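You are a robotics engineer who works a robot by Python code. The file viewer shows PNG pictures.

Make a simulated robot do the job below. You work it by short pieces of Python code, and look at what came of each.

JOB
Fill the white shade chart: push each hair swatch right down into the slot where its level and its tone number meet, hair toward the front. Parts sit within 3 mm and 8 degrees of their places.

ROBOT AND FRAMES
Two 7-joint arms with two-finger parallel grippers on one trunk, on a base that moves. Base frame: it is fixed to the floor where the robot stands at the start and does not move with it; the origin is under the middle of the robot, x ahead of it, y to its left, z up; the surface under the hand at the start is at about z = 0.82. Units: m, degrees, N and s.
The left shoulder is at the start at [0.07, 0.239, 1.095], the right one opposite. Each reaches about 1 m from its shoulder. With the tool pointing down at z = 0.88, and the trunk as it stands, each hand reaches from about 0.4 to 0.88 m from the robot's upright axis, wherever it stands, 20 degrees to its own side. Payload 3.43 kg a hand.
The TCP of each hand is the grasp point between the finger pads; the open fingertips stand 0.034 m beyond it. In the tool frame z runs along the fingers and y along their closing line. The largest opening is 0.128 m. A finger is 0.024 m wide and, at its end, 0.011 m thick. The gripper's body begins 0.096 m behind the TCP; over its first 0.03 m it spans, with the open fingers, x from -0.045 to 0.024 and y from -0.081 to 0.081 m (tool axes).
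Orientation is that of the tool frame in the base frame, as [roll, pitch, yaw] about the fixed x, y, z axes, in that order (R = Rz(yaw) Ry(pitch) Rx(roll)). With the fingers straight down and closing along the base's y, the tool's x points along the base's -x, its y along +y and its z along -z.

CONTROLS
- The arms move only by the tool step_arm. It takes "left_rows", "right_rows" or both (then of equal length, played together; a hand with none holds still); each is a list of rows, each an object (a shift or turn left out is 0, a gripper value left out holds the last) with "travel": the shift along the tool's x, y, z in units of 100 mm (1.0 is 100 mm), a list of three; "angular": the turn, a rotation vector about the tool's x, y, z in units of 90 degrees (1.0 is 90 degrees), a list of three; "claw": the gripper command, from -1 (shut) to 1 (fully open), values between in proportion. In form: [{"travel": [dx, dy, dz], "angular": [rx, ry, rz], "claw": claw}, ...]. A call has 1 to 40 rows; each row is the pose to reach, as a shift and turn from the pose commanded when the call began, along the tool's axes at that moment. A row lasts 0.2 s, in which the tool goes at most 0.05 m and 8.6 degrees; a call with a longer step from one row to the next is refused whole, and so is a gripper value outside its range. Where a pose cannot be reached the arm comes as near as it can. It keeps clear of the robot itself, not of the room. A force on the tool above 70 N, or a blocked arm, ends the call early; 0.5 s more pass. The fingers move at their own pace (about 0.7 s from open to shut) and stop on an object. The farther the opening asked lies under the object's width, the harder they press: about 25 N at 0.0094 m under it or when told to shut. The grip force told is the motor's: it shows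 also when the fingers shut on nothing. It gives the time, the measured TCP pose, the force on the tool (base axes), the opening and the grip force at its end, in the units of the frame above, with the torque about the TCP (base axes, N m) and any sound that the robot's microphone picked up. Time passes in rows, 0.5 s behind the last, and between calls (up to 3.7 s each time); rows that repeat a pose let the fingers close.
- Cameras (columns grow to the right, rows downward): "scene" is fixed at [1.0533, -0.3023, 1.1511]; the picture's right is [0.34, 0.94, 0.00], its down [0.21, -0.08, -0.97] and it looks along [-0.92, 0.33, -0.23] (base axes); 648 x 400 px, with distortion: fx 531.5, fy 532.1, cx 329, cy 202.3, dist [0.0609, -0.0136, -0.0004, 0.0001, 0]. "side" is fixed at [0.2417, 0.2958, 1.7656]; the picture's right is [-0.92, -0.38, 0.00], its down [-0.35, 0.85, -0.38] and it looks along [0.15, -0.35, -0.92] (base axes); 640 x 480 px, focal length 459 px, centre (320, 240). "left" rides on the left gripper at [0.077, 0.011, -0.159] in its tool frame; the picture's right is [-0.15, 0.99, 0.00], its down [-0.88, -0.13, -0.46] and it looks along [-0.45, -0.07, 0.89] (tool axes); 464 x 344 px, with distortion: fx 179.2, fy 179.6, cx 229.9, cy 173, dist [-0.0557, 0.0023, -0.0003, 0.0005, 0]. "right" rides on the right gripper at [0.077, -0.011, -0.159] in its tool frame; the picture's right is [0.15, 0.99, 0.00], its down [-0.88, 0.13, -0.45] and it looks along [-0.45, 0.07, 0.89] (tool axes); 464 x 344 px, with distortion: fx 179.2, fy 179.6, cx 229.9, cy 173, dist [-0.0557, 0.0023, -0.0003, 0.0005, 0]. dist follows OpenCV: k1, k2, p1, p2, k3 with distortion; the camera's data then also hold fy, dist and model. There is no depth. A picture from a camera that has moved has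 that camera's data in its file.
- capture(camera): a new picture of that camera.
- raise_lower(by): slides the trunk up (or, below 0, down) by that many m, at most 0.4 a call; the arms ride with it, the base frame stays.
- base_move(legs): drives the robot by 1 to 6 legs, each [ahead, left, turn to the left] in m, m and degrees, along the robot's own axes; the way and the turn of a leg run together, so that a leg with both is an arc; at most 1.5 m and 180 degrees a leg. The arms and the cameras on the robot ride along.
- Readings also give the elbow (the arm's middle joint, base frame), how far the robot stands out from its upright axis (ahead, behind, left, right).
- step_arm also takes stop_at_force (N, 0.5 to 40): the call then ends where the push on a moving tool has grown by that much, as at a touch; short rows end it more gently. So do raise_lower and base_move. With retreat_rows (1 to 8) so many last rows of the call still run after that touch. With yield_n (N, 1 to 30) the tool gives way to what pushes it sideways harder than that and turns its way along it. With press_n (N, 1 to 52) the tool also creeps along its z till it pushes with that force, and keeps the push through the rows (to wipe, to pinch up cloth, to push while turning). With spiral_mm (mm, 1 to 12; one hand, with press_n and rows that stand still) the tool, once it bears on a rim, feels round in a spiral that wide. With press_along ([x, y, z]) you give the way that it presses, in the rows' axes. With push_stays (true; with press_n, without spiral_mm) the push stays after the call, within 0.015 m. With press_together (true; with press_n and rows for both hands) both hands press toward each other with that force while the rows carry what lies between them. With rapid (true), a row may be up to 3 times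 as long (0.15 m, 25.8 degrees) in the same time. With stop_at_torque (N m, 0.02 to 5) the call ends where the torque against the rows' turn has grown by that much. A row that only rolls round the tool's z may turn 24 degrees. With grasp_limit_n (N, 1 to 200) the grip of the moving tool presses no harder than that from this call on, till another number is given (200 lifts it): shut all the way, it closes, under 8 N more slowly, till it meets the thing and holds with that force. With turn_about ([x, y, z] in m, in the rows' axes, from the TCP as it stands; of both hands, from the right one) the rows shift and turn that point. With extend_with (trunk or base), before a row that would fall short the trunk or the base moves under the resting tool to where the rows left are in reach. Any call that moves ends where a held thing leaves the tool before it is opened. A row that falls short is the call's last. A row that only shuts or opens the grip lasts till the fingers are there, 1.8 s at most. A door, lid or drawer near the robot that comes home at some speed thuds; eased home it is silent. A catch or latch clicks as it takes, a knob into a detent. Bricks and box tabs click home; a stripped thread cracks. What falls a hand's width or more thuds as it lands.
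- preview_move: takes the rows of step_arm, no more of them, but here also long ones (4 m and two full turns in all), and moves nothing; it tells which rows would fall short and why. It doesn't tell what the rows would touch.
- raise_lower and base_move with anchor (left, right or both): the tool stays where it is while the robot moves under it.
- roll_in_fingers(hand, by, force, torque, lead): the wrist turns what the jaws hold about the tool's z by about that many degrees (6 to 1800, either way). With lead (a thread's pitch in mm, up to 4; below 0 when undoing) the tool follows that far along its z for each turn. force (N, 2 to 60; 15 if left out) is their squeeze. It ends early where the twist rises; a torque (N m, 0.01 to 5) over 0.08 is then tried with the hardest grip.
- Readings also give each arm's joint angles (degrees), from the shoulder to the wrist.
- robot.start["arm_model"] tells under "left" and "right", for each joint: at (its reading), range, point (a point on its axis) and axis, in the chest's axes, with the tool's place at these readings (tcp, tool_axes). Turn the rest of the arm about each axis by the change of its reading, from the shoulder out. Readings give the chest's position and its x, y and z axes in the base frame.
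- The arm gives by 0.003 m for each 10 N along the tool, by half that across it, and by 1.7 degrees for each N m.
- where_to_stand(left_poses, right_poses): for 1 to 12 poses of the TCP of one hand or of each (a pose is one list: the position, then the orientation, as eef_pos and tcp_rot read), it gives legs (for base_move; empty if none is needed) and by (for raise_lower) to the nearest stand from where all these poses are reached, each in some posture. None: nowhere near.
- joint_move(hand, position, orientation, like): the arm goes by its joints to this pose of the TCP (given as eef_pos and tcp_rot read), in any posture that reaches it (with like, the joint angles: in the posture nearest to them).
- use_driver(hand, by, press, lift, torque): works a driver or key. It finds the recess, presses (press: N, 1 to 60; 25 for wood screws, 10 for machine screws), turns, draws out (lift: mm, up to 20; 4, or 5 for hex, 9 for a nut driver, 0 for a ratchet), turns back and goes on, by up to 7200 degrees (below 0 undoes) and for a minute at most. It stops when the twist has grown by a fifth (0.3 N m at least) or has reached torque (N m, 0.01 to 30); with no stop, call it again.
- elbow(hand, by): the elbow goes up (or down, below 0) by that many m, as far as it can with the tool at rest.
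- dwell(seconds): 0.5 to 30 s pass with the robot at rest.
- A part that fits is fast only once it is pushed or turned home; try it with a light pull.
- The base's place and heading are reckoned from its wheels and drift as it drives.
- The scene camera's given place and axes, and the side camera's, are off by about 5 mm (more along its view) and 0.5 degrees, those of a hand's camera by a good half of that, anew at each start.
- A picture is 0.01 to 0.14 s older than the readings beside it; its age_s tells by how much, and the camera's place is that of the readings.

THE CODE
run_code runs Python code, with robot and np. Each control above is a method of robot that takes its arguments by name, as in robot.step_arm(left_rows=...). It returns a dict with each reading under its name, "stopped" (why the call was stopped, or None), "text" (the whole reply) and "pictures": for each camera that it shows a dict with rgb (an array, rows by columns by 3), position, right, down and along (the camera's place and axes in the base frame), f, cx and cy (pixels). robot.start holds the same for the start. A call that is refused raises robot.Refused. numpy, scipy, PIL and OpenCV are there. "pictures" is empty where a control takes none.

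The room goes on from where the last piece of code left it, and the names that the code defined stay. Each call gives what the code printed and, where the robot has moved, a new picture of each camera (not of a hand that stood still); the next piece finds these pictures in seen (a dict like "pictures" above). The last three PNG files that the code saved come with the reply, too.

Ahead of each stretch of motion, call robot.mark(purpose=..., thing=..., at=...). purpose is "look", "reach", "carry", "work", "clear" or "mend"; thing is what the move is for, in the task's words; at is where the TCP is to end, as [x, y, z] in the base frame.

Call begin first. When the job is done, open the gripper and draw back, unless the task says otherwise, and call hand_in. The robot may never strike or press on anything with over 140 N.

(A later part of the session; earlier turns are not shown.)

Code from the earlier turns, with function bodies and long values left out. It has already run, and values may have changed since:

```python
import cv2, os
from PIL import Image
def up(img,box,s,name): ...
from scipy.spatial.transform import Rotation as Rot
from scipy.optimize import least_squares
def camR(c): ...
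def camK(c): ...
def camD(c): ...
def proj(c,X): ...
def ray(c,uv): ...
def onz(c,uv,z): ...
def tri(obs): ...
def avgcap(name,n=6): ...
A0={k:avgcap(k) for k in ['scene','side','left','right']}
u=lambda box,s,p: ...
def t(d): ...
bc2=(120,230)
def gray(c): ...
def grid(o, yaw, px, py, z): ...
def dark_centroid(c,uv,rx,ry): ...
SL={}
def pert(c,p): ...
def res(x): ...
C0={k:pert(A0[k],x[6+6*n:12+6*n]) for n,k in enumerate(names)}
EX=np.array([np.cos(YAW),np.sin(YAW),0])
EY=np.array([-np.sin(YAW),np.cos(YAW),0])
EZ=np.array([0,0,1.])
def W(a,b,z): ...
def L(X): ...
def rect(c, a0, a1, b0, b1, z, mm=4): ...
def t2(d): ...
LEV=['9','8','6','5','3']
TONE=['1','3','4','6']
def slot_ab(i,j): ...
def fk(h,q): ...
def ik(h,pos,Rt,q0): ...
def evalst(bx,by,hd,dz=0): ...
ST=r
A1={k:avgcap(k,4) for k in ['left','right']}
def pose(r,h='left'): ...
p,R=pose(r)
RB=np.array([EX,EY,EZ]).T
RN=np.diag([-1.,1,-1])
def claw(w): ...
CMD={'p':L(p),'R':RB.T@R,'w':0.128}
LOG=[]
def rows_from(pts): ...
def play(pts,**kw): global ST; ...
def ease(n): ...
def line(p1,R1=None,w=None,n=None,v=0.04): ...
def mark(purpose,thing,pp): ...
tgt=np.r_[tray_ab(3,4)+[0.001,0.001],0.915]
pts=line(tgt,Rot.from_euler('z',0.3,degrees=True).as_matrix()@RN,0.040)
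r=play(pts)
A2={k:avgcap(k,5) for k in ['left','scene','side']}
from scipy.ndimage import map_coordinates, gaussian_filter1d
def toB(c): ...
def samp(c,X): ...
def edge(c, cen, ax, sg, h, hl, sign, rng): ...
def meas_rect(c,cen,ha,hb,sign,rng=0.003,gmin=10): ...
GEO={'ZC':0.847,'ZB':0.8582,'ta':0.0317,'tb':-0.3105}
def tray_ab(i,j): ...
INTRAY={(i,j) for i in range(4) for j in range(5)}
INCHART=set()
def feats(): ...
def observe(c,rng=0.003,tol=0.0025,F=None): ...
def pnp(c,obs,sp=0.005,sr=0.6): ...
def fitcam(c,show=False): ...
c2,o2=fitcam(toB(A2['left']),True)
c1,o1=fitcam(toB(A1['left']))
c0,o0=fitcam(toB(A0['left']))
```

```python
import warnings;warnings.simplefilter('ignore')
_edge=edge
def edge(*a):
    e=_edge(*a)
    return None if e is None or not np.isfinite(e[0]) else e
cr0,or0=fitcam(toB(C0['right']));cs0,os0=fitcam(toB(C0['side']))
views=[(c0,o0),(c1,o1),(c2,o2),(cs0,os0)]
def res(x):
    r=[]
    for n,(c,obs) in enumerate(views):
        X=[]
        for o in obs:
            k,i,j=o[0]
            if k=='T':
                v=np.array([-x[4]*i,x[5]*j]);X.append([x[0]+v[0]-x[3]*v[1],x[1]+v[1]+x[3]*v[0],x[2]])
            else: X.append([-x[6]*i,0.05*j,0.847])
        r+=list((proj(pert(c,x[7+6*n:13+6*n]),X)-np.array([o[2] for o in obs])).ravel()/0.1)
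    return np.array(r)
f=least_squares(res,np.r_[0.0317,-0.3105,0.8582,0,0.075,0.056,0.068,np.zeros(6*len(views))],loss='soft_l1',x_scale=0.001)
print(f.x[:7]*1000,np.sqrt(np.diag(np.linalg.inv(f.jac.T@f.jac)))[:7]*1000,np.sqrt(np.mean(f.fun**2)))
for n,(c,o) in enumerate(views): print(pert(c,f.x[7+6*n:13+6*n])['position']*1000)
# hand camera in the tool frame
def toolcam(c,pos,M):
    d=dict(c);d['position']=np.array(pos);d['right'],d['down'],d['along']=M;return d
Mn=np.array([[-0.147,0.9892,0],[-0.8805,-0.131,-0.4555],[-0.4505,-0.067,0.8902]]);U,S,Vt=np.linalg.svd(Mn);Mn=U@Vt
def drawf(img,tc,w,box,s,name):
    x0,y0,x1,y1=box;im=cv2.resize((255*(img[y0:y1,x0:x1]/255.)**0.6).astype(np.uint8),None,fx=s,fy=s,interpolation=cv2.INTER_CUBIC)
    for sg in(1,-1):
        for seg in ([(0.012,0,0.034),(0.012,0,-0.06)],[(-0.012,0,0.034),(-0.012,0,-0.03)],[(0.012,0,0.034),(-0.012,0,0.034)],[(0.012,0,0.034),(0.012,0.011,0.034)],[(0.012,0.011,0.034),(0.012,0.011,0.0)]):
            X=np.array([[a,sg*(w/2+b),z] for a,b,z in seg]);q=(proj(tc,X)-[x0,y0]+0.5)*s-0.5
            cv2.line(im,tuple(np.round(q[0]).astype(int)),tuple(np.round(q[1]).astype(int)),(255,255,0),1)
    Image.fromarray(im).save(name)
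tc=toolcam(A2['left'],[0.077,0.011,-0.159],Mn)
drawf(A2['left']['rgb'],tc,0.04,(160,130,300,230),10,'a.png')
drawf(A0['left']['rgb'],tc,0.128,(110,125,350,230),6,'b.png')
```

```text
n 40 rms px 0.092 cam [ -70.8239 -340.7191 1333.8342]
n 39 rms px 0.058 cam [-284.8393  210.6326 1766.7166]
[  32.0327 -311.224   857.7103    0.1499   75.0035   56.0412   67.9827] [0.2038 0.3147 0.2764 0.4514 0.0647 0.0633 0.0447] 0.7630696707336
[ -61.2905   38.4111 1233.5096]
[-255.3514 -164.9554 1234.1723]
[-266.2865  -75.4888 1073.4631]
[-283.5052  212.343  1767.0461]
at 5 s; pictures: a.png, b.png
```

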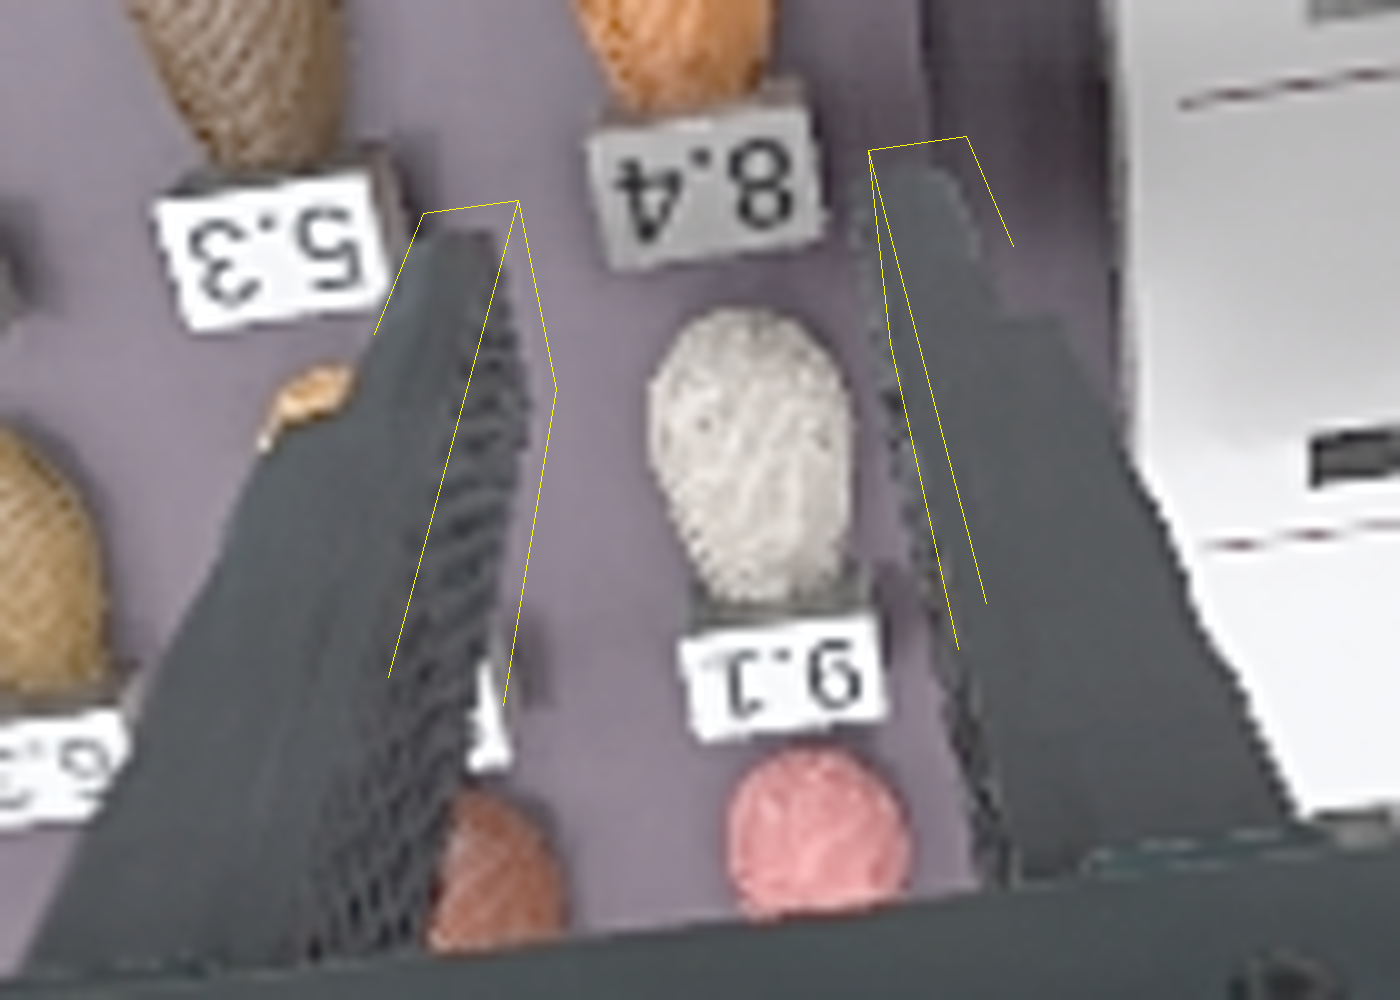

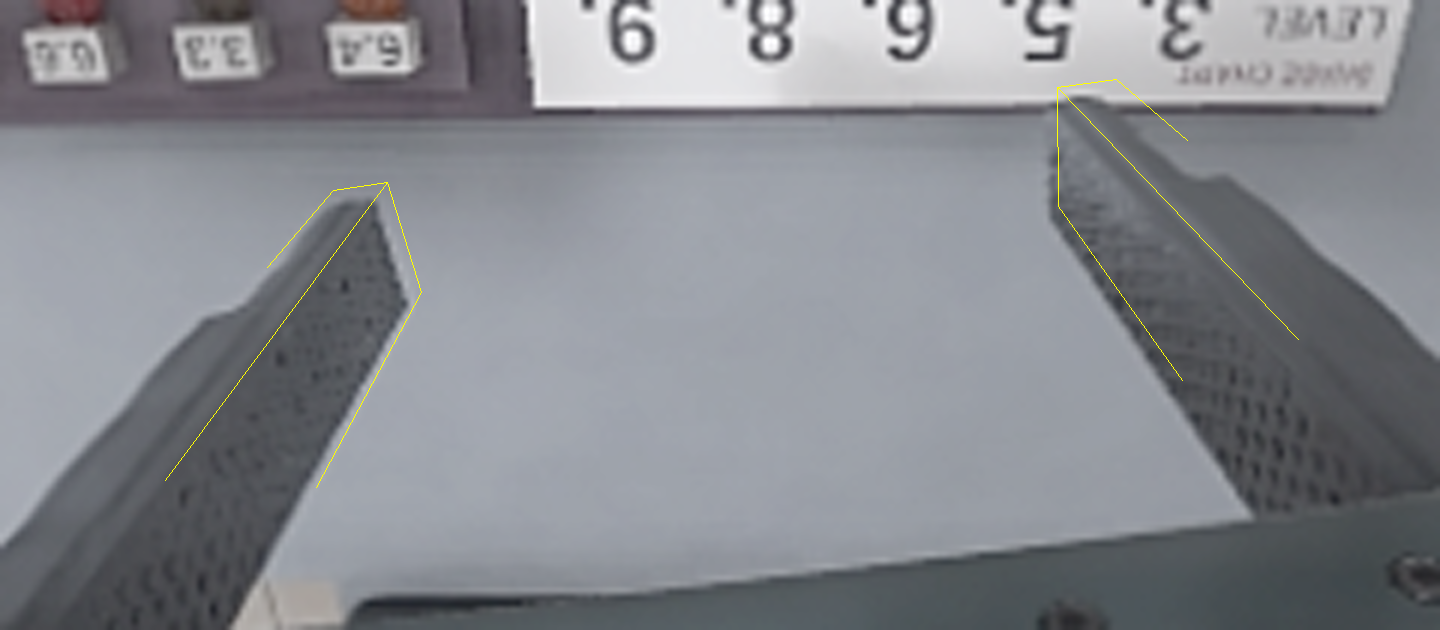

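```python
GEO.update(ta=0.0320,tb=-0.3111,ZB=0.8579)
c2,o2=fitcam(c2);c1,o1=fitcam(c1);c0,o0=fitcam(c0)
# scene camera against the board: slots + block tops
sc=toB(C0['scene']);sc['rgb']=A2['scene']['rgb'];sc['g']=sc['rgb'].astype(float).mean(2)
ij=list(SL['scene']);Xs=[np.r_[slot_ab(*a),0.847] for a in ij];uvs=[SL['scene'][a] for a in ij]
for (i,j),q in {(0,0):(236,467),(0,4):(1009,392),(3,0):(269,186),(3,4):(845,144)}.items():
    Xs.append(np.r_[tray_ab(i,j),GEO['ZB']]);uvs.append(u(bc2,4,q))
sc,e=pnp(sc,[(0,X,q) for X,q in zip(Xs,uvs)]);print(e.std(),e[-4:])
Rt2=RB.T@pose(ST)[1]
HE_R=camR(c2)@RN@np.eye(3)
for cc,rr in((c0,robot.start),(c1,{'left_eef_pos':[0.2872,-0.1074,1.0753],'left_tcp_rot':[179.9,-0.1,164.2]}),(c2,ST)):
    pp,RR=pose(rr);M=camR(cc)@RB.T@RR
    print('mount rot vs nominal',np.degrees(Rot.from_matrix(M.T@Mn).as_rotvec()),'cam-tcp',(RB.T@RR).T@(cc['position']-L(pp))*1000)
Mt=camR(c2)@Rt2
def res(x):
    tc=toolcam(c2,x[:3],Mt);hw=x[3];dw=x[4];r=[]
    for w,box,s,pts in((0.04,(160,130),10,[(495,232),(530,415),(858,178),(878,370)]),(0.128,(110,125),6,[(375,198),(408,305),(1052,100),(1052,215)])):
        X=[[hw,-w/2-dw,0.034],[-hw,-w/2-dw,0.034],[hw,w/2+dw,0.034],[-hw,w/2+dw,0.034]]
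        r+=list((proj(tc,X)-np.array([u(box,s,q) for q in pts])).ravel())
    T=c2['position']-Rt2@x[:3]
    X=[T+Rt2@np.array(v) for v in([-hw,-0.02-dw,0.034],[-hw,0.02+dw,0.034],[hw,0.02+dw,0.034])]
    r+=list((proj(sc,X)-np.array([u((280,190),10,q) for q in[(390,678),(645,658),(618,615)]])).ravel())
    return np.array(r)
f=least_squares(res,[0.077,0.011,-0.159,0.012,0],x_scale=0.001);print(f.x*1000,np.round(f.fun,1))
HE_P=f.x[:3];print('TCP',(c2['position']-Rt2@HE_P)*1000,'want',tray_ab(3,4)*1000)
print('tool rot in board',np.degrees(Rot.from_matrix(Rt2@RN.T).as_rotvec()))
# tray top from the lower edge of near blocks in the scene picture
for (i,j),q,qt in(((0,0),(260,583),(260,468)),((0,1),(730,535),(725,422)),((0,2),(1175,483),(1170,368))):
    for nm,qq in(('bottom',q),('top',qt)):
        d=ray(sc,u((150,300),9,qq))[0];t_=(tray_ab(i,j)[0]+0.009-sc['position'][0])/d[0];print(nm,(sc['position']+t_*d)*1000)
```

```text
n 22 rms px 0.08 cam [-266.2817  -75.4968 1073.4919]
n 38 rms px 0.077 cam [-255.3775 -164.8221 1234.2014]
n 31 rms px 0.106 cam [ -61.3627   38.3397 1233.5911]
0.1710835910040708 [[-0.2488  0.3772]
 [-0.063   0.1638]
 [ 0.0028 -0.113 ]
 [ 0.2563  0.2702]]
mount rot vs nominal [-0.0718  0.1927  0.0274] cam-tcp [  79.1499   10.837  -160.6532]
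mount rot vs nominal [ 0.0084 -0.0466  0.4519] cam-tcp [  75.6907    8.6765 -158.7546]
mount rot vs nominal [-0.1456  0.3397  0.4778] cam-tcp [  77.2206    7.0902 -159.3176]
[  78.5661   13.7108 -159.6166   11.7777    1.0221] [-0.3 -0.2  0.2 -0.2 -0.1 -0.3  0.2 -0.7 -0.1  0.6  0.   0.5 -0.7  0.  -0.2  0.1  0.4 -0.3  1.   0.1  0.1 -0.1]
TCP [-187.6741  -89.5342  913.9241] want [-193.   -87.1]
tool rot in board [-0.2    -0.0003  0.168 ]
bottom [  41.     -311.3004  841.6832]
top [  41.     -310.5993  856.8317]
bottom [  41.     -255.0471  841.24  ]
top [  41.     -255.214   856.5384]
bottom [  41.     -199.2779  841.8755]
top [  41.     -199.7264  857.7649]
at 5 s; pictures: none, as the robot has not moved
```

```python
HE_M=Mt.copy()
def camfrom(c,pp,RR):
    d=dict(c);d['position']=np.array(pp)+RR@HE_P;d['right'],d['down'],d['along']=HE_M@RR.T
    d['g']=c['rgb'].astype(float).mean(2);d.pop('gs',None);return d
def toolfrom(c):
    RR=camR(c).T@HE_M;return c['position']-RR@HE_P,RR
def pnp_t(c,obs,prior,sp=0.004,sr=0.25):
    # pose about the TCP, with a prior on tilt and height from the commanded pose
    X=np.array([o[1] for o in obs]);uv=np.array([o[2] for o in obs]);pp,RR=prior
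    def mk(p):
        d=dict(c);R2=Rot.from_rotvec(p[3:]).as_matrix()@RR
        d['position']=pp+p[:3]+R2@HE_P;d['right'],d['down'],d['along']=HE_M@R2.T;return d
    f=least_squares(lambda p:np.r_[((proj(mk(p),X)-uv)/0.12).ravel(),p[:3]/sp,p[3:]/np.radians(sr)],np.zeros(6),loss='soft_l1',x_scale=0.001)
    sd=np.sqrt(np.diag(np.linalg.inv(f.jac.T@f.jac)))
    return mk(f.x),proj(mk(f.x),X)-uv,sd
def locate(n=2,guess=None,quiet=False,F=None):
    raw=avgcap('left',n);pr=(CMD['p'].copy() if guess is None else np.array(guess),CMD['R'].copy())
    c=camfrom(raw,*pr)
    for rng in(0.004,0.003,0.002):
        obs=observe(c,rng,F=F);c,e,sd=pnp_t(c,obs,pr)
    good=np.abs(e).max(1)<0.45
    if good.sum()>=5 and not good.all():
        obs=[o for o,g in zip(obs,good) if g];c,e,sd=pnp_t(c,obs,pr)
    pp,RR=toolfrom(c)
    if not quiet: print('  vis',np.round(pp*1000,2),'-cmd',np.round((pp-CMD['p'])*1000,2),'rot',np.round(np.degrees(Rot.from_matrix(RR@RN.T).as_rotvec()),2),'n',len(obs),'rms',np.sqrt((e**2).mean()).round(2),'sd',np.round(sd[:3]*1000,2))
    return {'c':c,'p':pp,'R':RR,'n':len(obs),'rms':np.sqrt((e**2).mean()),'sd':sd,'obs':obs,'e':e}
CMD['p'],CMD['R']=toolfrom(c2)
v=locate()
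ZG=0.8795
tgt=np.r_[tray_ab(3,4),ZG];p0=CMD['p'].copy()
pts=[(np.r_[p0[:2]+(tgt[:2]-p0[:2])*s,p0[2]+(tgt[2]-p0[2])*z],RN,0.038) for s,z in((0.5,0.15),(1,0.5),(1,0.85),(1,1))]
mark('reach','hair swatch 8.4',tgt)
r=play(pts);v=locate()
up(v['c']['rgb'],(170,90,300,200),10,'a.png')
up(avgcap('scene',3)['rgb'],(280,210,400,300),10,'b.png')
```

```text
vis [-187.77  -89.5   913.96] -cmd [-0.07  0.03  0.02] rot [-0.2  -0.    0.17] n 22 rms 0.08 sd [0.09 0.09 0.08]
t 6.0 cmd [-193.   -87.1  879.5] read [-196.2  -82.8  879.5] rot [-0.1  0.1  0.2] F [0.  0.4 0.5] T [0.01, 0.04, 0.01] w 0.0384 0.0 stop None
  vis [-193.29  -87.96  879.55] -cmd [-0.29 -0.86  0.05] rot [-0.2   0.05  0.18] n 19 rms 0.09 sd [0.06 0.09 0.06]
at 6 s; pictures: scene, left, side, a.png, b.png
```

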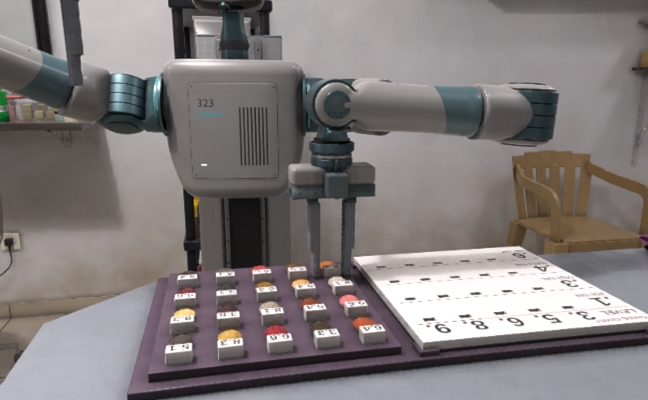

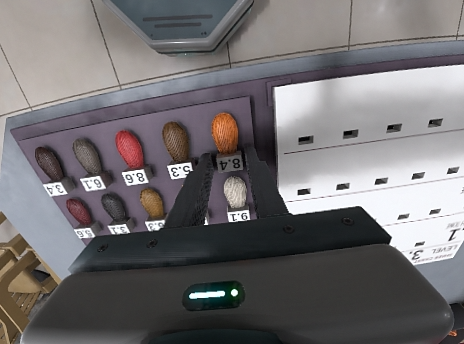

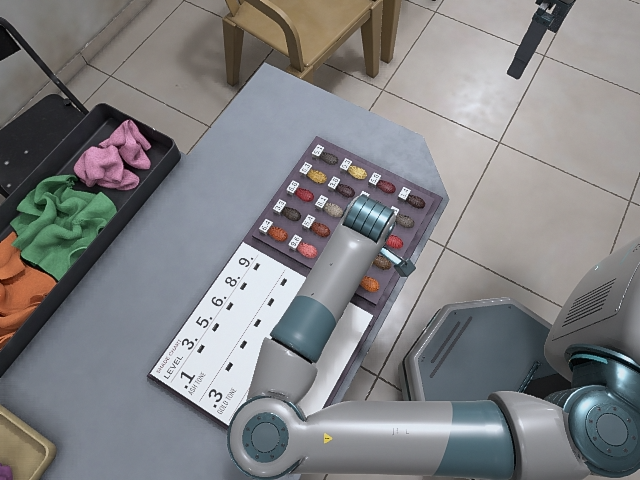

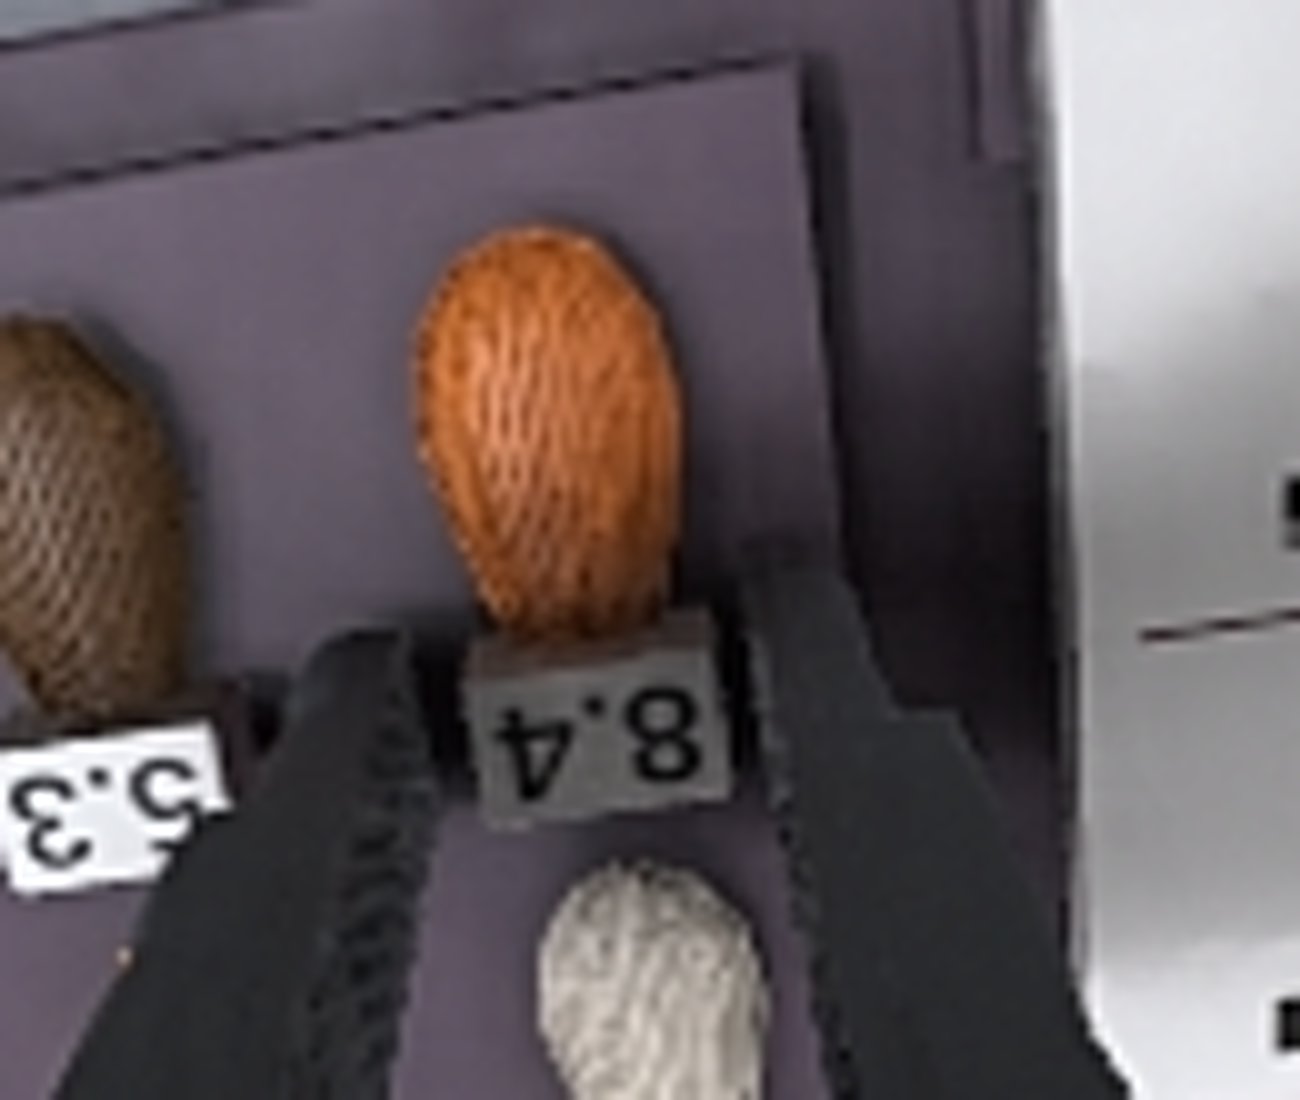

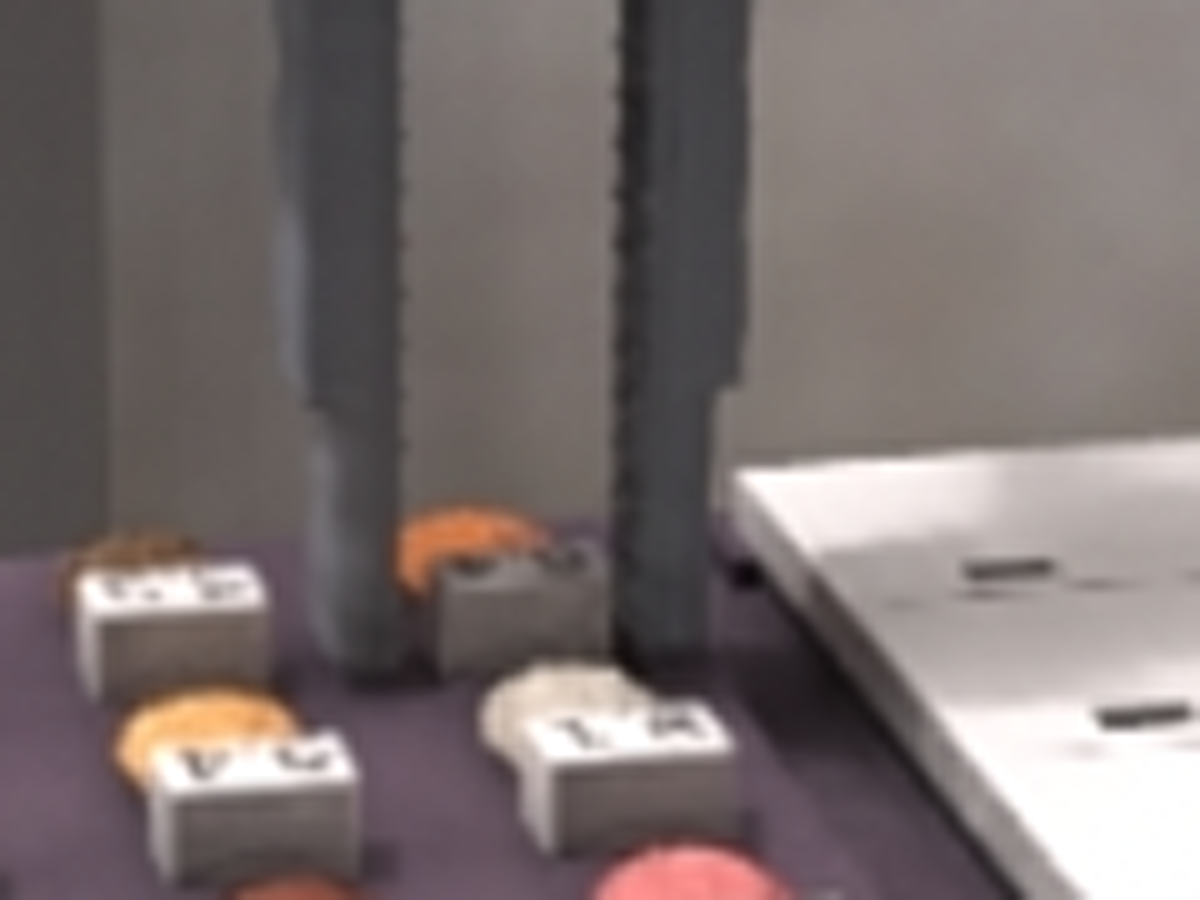

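```python
V_before=v
CMD['p']=v['p'].copy()
WG=0.012
tgt=np.r_[tray_ab(3,4),ZG]
r=play([(tgt,RN,0.028),(tgt,RN,WG)])
print(r['text'].split('\n')[-6:])
v=locate()
up(v['c']['rgb'],(170,90,300,200),10,'a.png')
```

```text
t 7.0 cmd [-193.   -87.1  879.5] read [-197.5  -81.4  880.8] rot [-0.1 -0.2  0.2] F [-0.5  0.5  0.8] T [0.06, -0.04, -0.04] w 0.0264 25.0 stop None
["left joints allow a turn about the tool's z of: [80.0, -260.0]", 'trunk travel left (down, up): [-0.575, 0.365]', 'robot x, y, heading: [-0.2327, -0.0463, -15.8]', 'stands out: [0.531, 0.299, 0.582, 0.62]', 'chest position: [-0.2246, -0.0496, 1.0971]', 'chest axes: [[0.9622, -0.2722, -0.0037], [0.2722, 0.9622, 0.0001], [0.0035, -0.0011, 1.0]]']
  vis [-193.57  -87.28  879.46] -cmd [-0.57 -0.18 -0.04] rot [-0.14 -0.37  0.21] n 20 rms 0.12 sd [0.06 0.09 0.07]
at 7 s; pictures: scene, left, side, a.png
```

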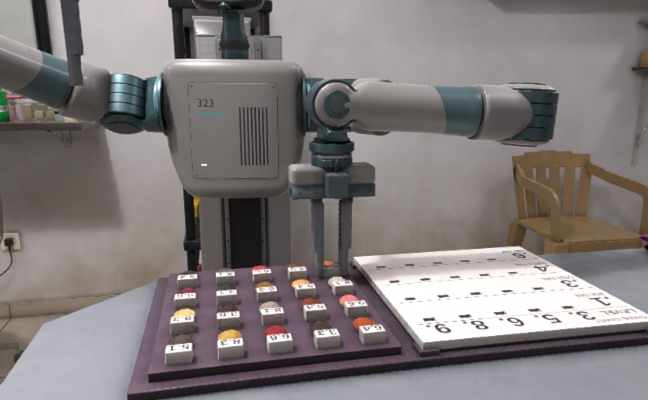

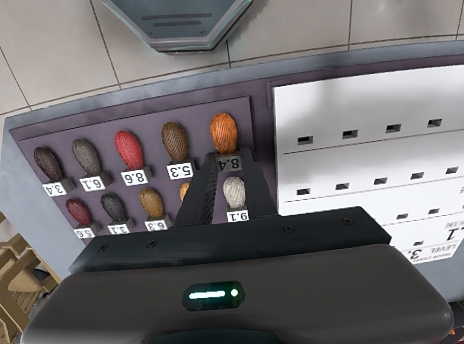

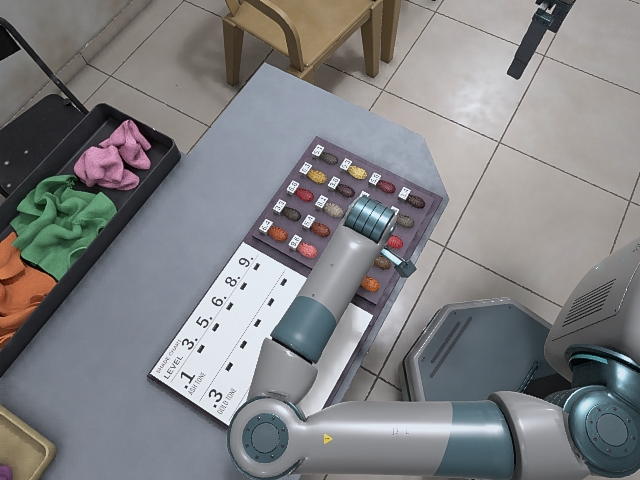

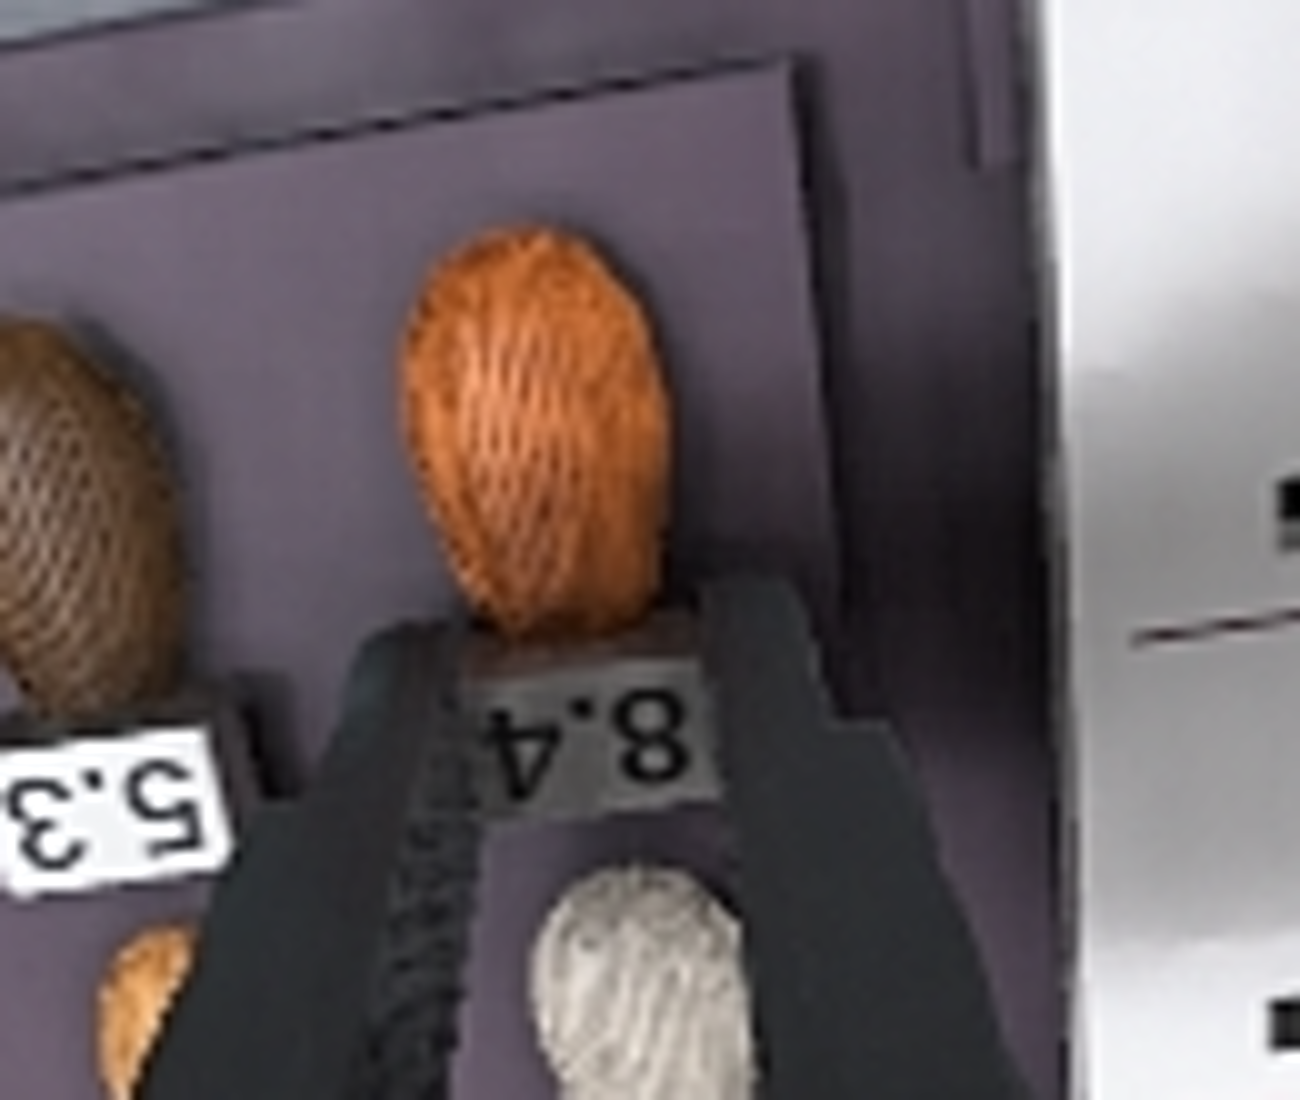

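```python
INTRAY.discard((3,4))
V_grip=locate()
def sm(x): x=np.clip(x,0,1); return 0.5-0.5*np.cos(np.pi*x)
def arc(p0,p1,zc,w0,w1,ups,downs,v=0.042,R=RN):
    # straight up through 'ups' (heights), over at zc, down through 'downs'
    p0=np.array(p0,float);p1=np.array(p1,float);d=np.linalg.norm((p1-p0)[:2])
    m=max(3,int(np.ceil(d/v))+2)
    sp=np.ones(m);sp[0]=sp[-1]=0.3
    if m>4: sp[1]=sp[-2]=0.8
    while d*sp.max()/sp.sum()>v+0.004: sp=np.insert(sp,len(sp)//2,1.0)
    s=np.cumsum(sp)/sp.sum();m=len(s)
    pts=[(np.r_[p0[:2],z],R,w0) for z in ups]
    for k in range(m):
        z=zc-0.003 if k in(0,) else (zc-0.005 if k==m-1 else zc)
        pts.append((np.r_[p0[:2]+(p1-p0)[:2]*s[k],z],R,w0+(w1-w0)*(k+1)/m))
    pts+=[(np.r_[p1[:2],z],R,w1) for z in downs]
    return pts
def slot_of(lbl): l,t_=lbl.split('.'); return TONE.index(t_),LEV.index(l)
tgt=np.r_[slot_ab(*slot_of('8.4')),0.910]
pts=arc(CMD['p'],tgt,0.928,WG,WG,[ZG+0.004,ZG+0.014,ZG+0.032],[0.910])
mark('carry','hair swatch 8.4',tgt)
r=play(pts);v=locate(4)
up(v['c']['rgb'],(150,80,320,210),8,'a.png')
S3=avgcap('scene',5)
up(S3['rgb'],(300,230,460,310),9,'b.png')
```

```text
vis [-193.57  -87.28  879.45] -cmd [-0.57 -0.18 -0.05] rot [-0.15 -0.37  0.22] n 20 rms 0.12 sd [0.06 0.09 0.07]
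t 9.6 cmd [-136.   50.  910.] read [-139.6   56.   911.1] rot [-0.1  0.  -0. ] F [-0.5  0.2 -0.2] T [0.0, 0.02, 0.01] w 0.0264 25.0 stop None
  vis [-136.29   49.87  911.58] -cmd [-0.29 -0.13  1.58] rot [-0.08 -0.18  0.19] n 24 rms 0.07 sd [0.08 0.07 0.09]
at 10 s; pictures: scene, left, side, a.png, b.png
```

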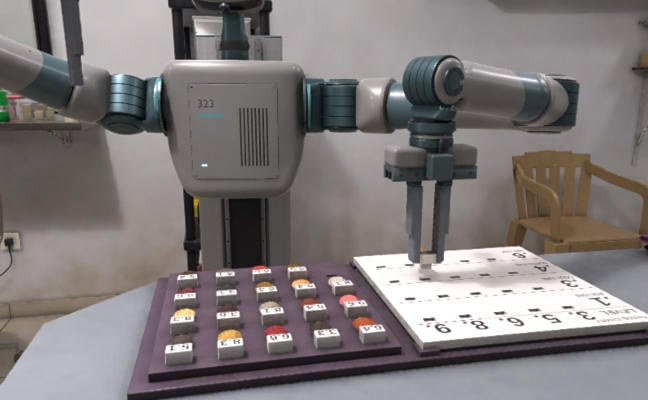

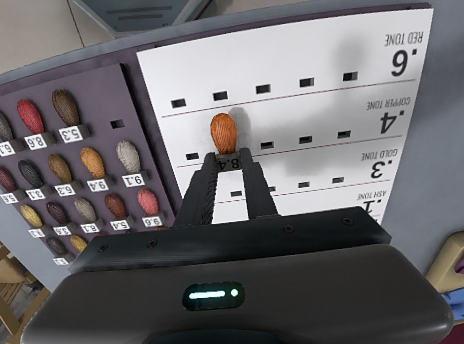

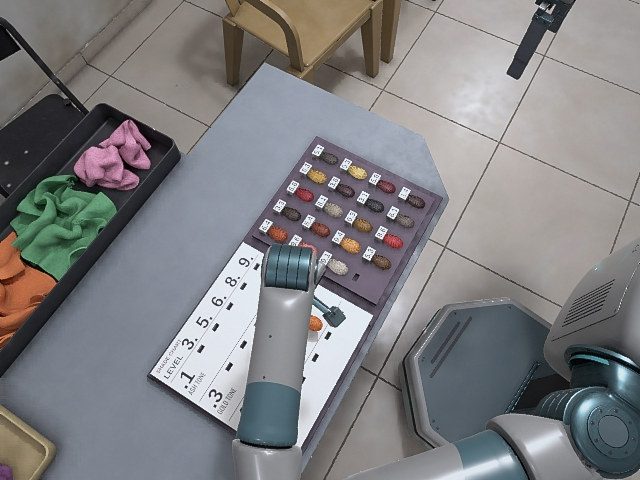

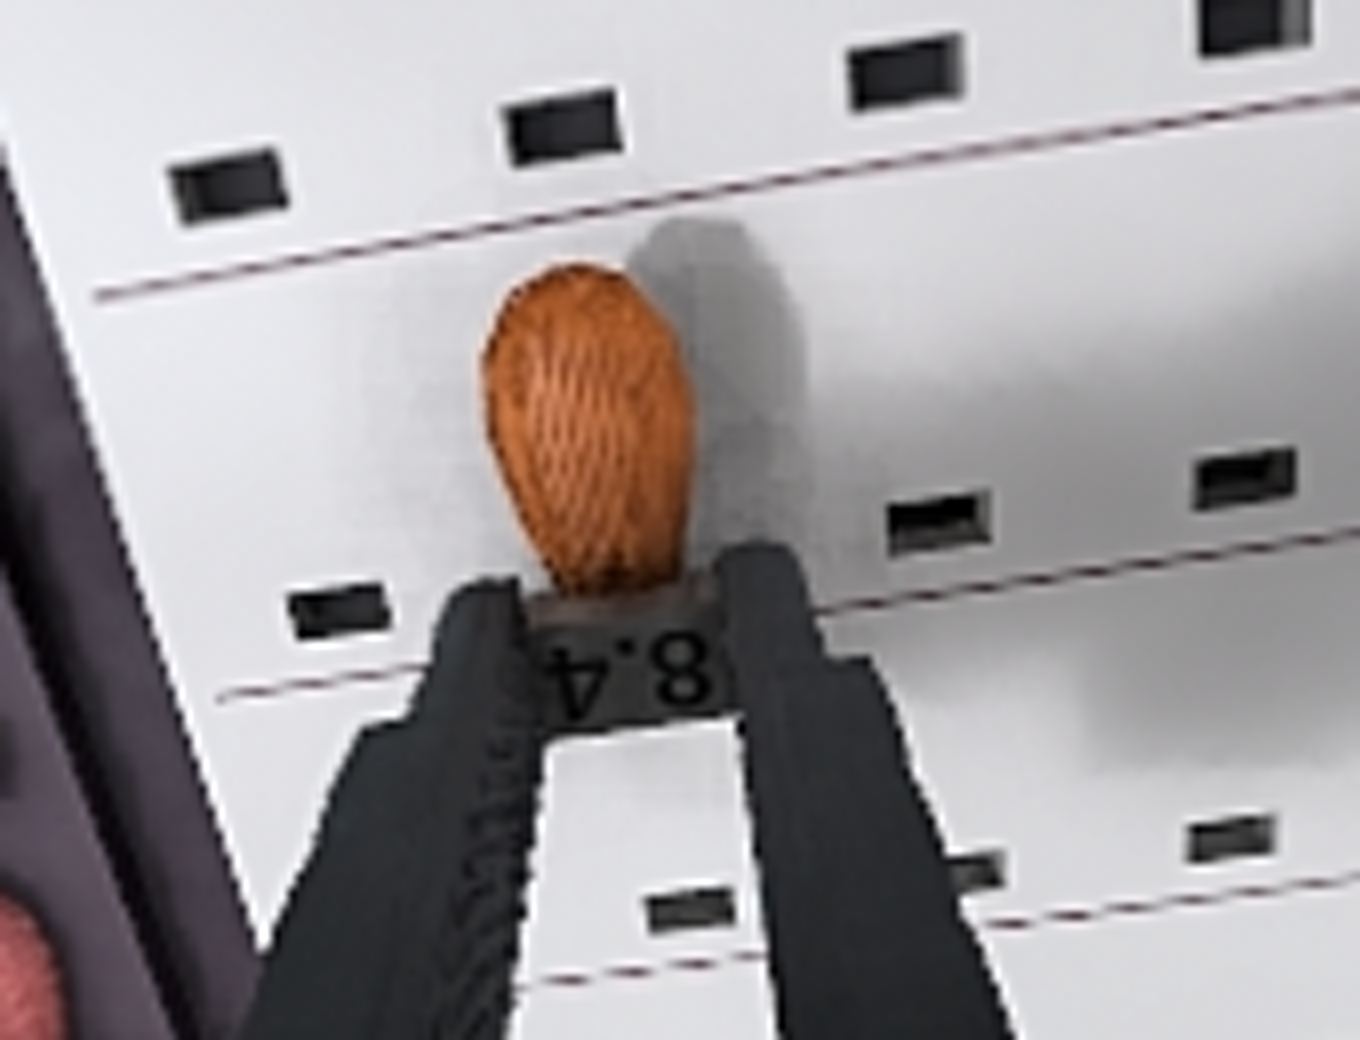

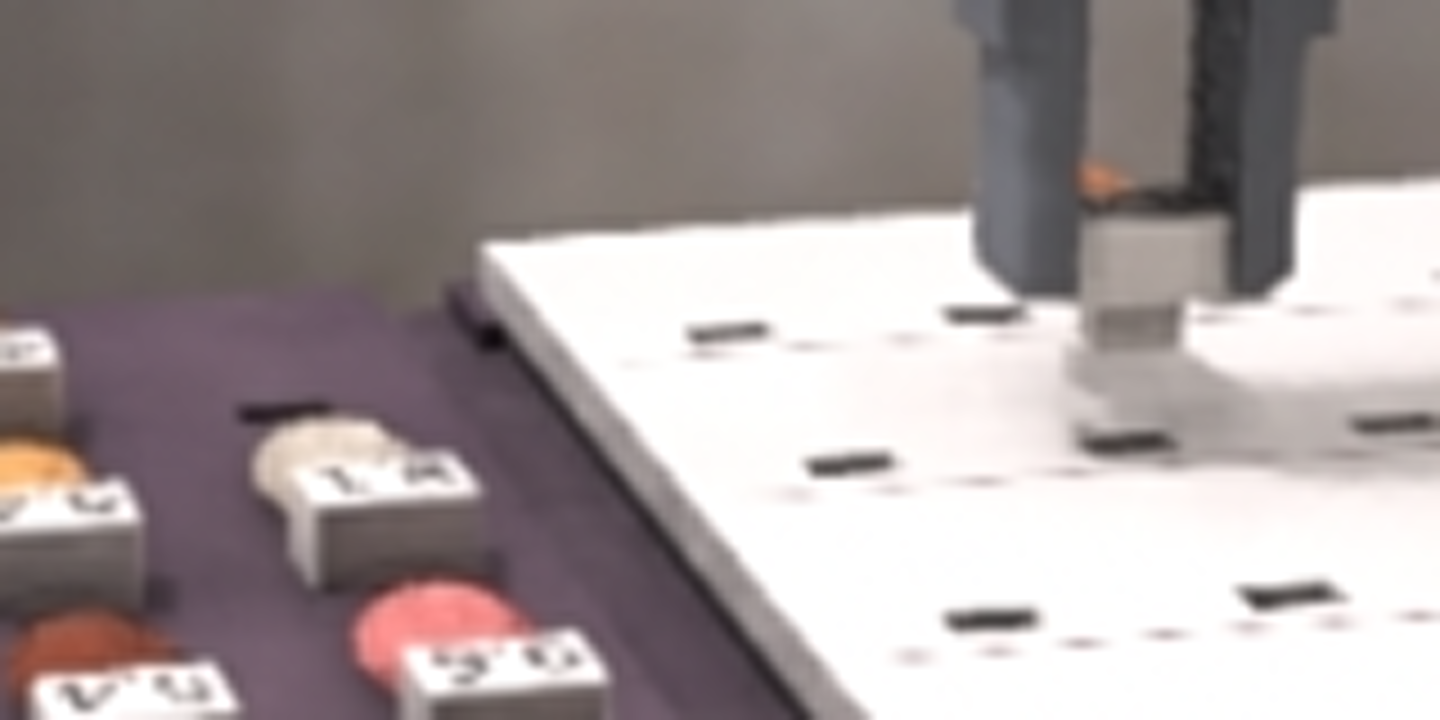

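```python
GEO['ZT']=0.842
c=v['c']
print('empty tray slot',meas_rect(c,np.r_[tray_ab(3,4),GEO['ZT']],0.004,0.008,1,0.003,3),tray_ab(3,4))
sd_=dict(cs0);sd_['rgb']=avgcap('side',4)['rgb'];sd_['g']=sd_['rgb'].astype(float).mean(2);sd_.pop('gs',None)
sd_,_=fitcam(sd_)
print('side',meas_rect(sd_,np.r_[tray_ab(3,4),GEO['ZT']],0.004,0.008,1,0.003,3))
def patch(c,cen,RR,ha,hb,st=0.0002):
    aa=np.arange(ha,-ha-1e-9,-st);bb=np.arange(hb,-hb-1e-9,-st);Aa,Bb=np.meshgrid(aa,bb,indexing='ij')
    X=np.array(cen)+Aa[...,None]*RR[:,0]+Bb[...,None]*RR[:,1]
    return samp(c,X)
def held(Vb,ij,Va,show=None):
    # label in the tray (before) against label in the fingers (after): block top centre in the tool frame
    cen=np.r_[tray_ab(*ij),GEO['ZB']]
    dz=Vb['p'][2]-GEO['ZB'] if 'dz' not in Va else Va['dz']
    T=patch(Vb['c'],cen,np.eye(3),0.0068,0.0115)
    Rk=Va['R']@RN.T;c0_=Va['p']+Va['R']@np.array([0,0,dz])
    def hp(x): return (x-x.mean())/x.std()
    def cost(q):
        Rq=Rk@Rot.from_euler('z',q[2]).as_matrix()
        return (hp(patch(Va['c'],c0_+Rk@np.array([q[0],q[1],0]),Rq,0.0068,0.0115))-hp(T))[::2,::2].ravel()
    best=min(((np.mean(cost([a,b,0])**2),a,b) for a in np.arange(-0.003,0.0031,0.001) for b in np.arange(-0.002,0.0021,0.001)))
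    f=least_squares(cost,[best[1],best[2],0],x_scale=[1e-3,1e-3,0.05],diff_step=None)
    return f.x,1-np.mean(f.fun**2)/2,c0_+Rk@np.array([f.x[0],f.x[1],0])
for Va in(V_grip,v):
    q,ncc,X=held(V_before,(3,4),Va);print(q[:2]*1000,np.degrees(q[2]),ncc,X*1000)
print('edges before',meas_rect(V_before['c'],np.r_[tray_ab(3,4),GEO['ZB']],0.009,0.014,-1,0.002,2))
print('far edge held',edge(v['c'],X,0,1,0.009,0.009,1,0.003))
# tab in the scene picture
for nm,qq,a in(('tab L',(1093,335),0.004),('tab R',(1182,330),0.004),('tab bottom',(1138,349),0.004),('block bottom',(1150,304),0.009),('block top',(1150,213),0.009),('block L',(1083,260),0.009),('block R',(1228,260),0.009)):
    d=ray(sc,u((300,230),9,qq))[0];t_=(X[0]+a-sc['position'][0])/d[0];print(nm,(sc['position']+t_*d)*1000)
up(S3['rgb'],(405,240,450,290),22,'b.png')
```

```text
empty tray slot (array([-0.1929, -0.0871,  0.842 ]), array([0.0096, 0.0172])) [-0.193  -0.0871]
n 27 rms px 0.068 cam [-284.9214  212.2313 1766.6813]
side (array([-0.1927, -0.087 ,  0.842 ]), array([0.0098, 0.0175]))
[ 0.2636 -0.4242] -0.14575614906901263 0.9460216744537764 [-193.166   -87.7544  857.8114]
[ 0.2305 -0.415 ] -0.4494120804958113 0.9341231310804933 [-135.991    49.4229  889.9313]
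edges before (array([-0.1931, -0.0869,  0.8579]), array([0.0179, 0.028 ]))
far edge held (np.float64(-0.0005305952770137946), np.float64(121.88996996792397))
tab L [-131.991    41.3907  868.8762]
tab R [-131.991    57.6401  868.6763]
tab bottom [-131.991   49.731  865.776]
block bottom [-126.991    49.3789  875.644 ]
block top [-126.991    48.6088  891.9265]
block L [-126.991    36.892   884.3181]
block R [-126.991    63.1981  882.618 ]
at 10 s; pictures: b.png
```

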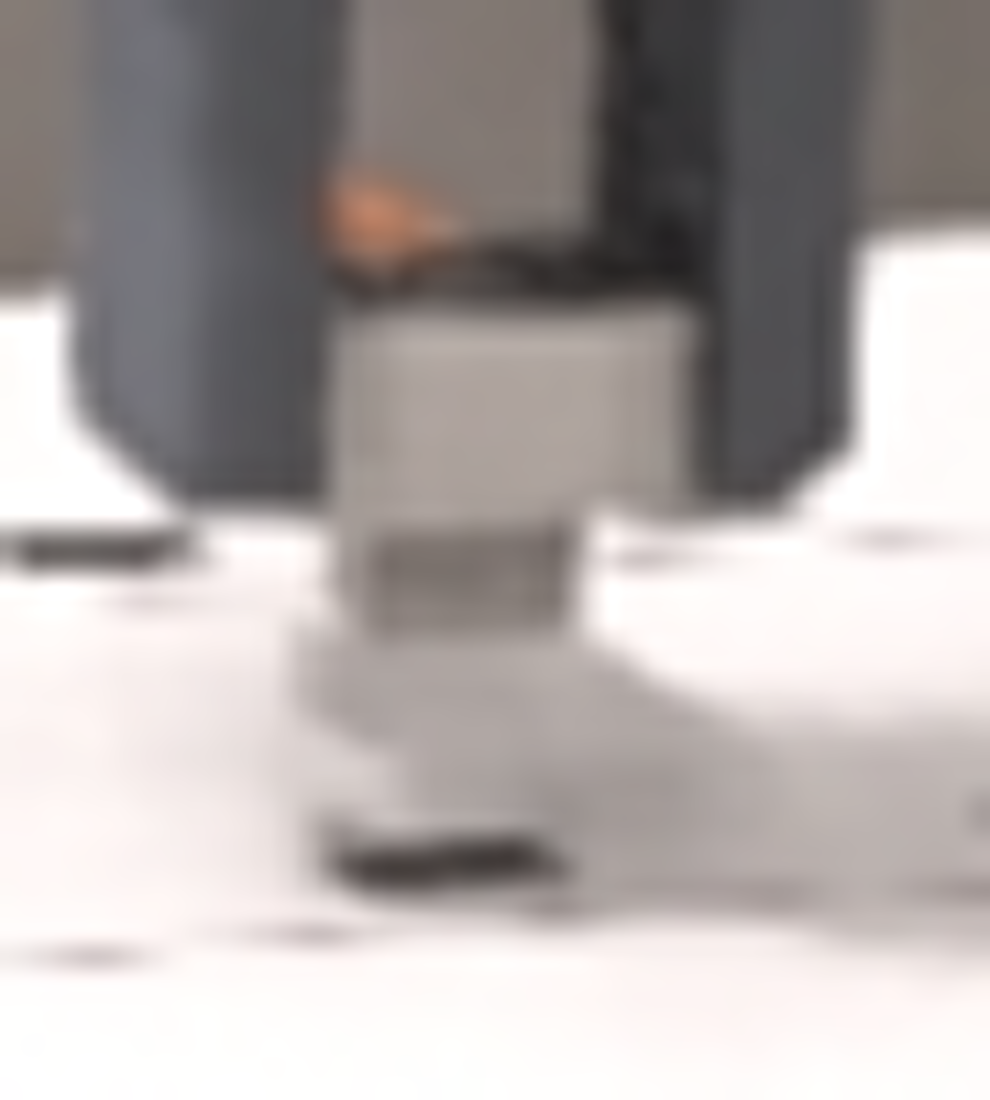

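```python
def tabpos(Vb,ij,Va):
    q,ncc,X=held(Vb,ij,Va)
    Rrel=Va['R']@Vb['R'].T
    return X+Rrel@np.array([0,0,-0.026]),q,ncc
sl=slot_ab(*slot_of('8.4'))
T,q,ncc=tabpos(V_before,(3,4),v);print('tab',T*1000,'err',(sl-T[:2])*1000)
CMD['p']=v['p'].copy()
tgt=np.r_[v['p'][:2]+sl-T[:2],0.898]
mark('carry','hair swatch 8.4',tgt)
r=play([(np.r_[tgt[:2],0.905],RN,WG),(np.r_[tgt[:2],0.900],RN,WG),(tgt,RN,WG)]);v=locate(3)
T,q,ncc=tabpos(V_before,(3,4),v);print('tab',T*1000,'err',(sl-T[:2])*1000,q,ncc)
S3=avgcap('scene',5)
up(S3['rgb'],(405,245,450,290),22,'b.png')
```

```text
tab [-135.8977   49.4765  863.9319] err [-0.1023  0.5235]
t 10.5 cmd [-136.3886   50.3912  898.    ] read [-140.4   57.2  897.4] rot [-0.1  0.  -0. ] F [-0.  -0.5 -0.2] T [0.0, 0.01, -0.04] w 0.0264 25.3 stop None
  vis [-136.4    49.57  897.44] -cmd [-0.01 -0.82 -0.56] rot [-0.11 -0.19  0.19] n 22 rms 0.07 sd [0.06 0.06 0.08]
tab [-136.0068   49.1386  849.7964] err [0.0068 0.8614] [ 0.0002 -0.0004 -0.0095] 0.8748629656740059
at 10 s; pictures: scene, left, side, b.png
```

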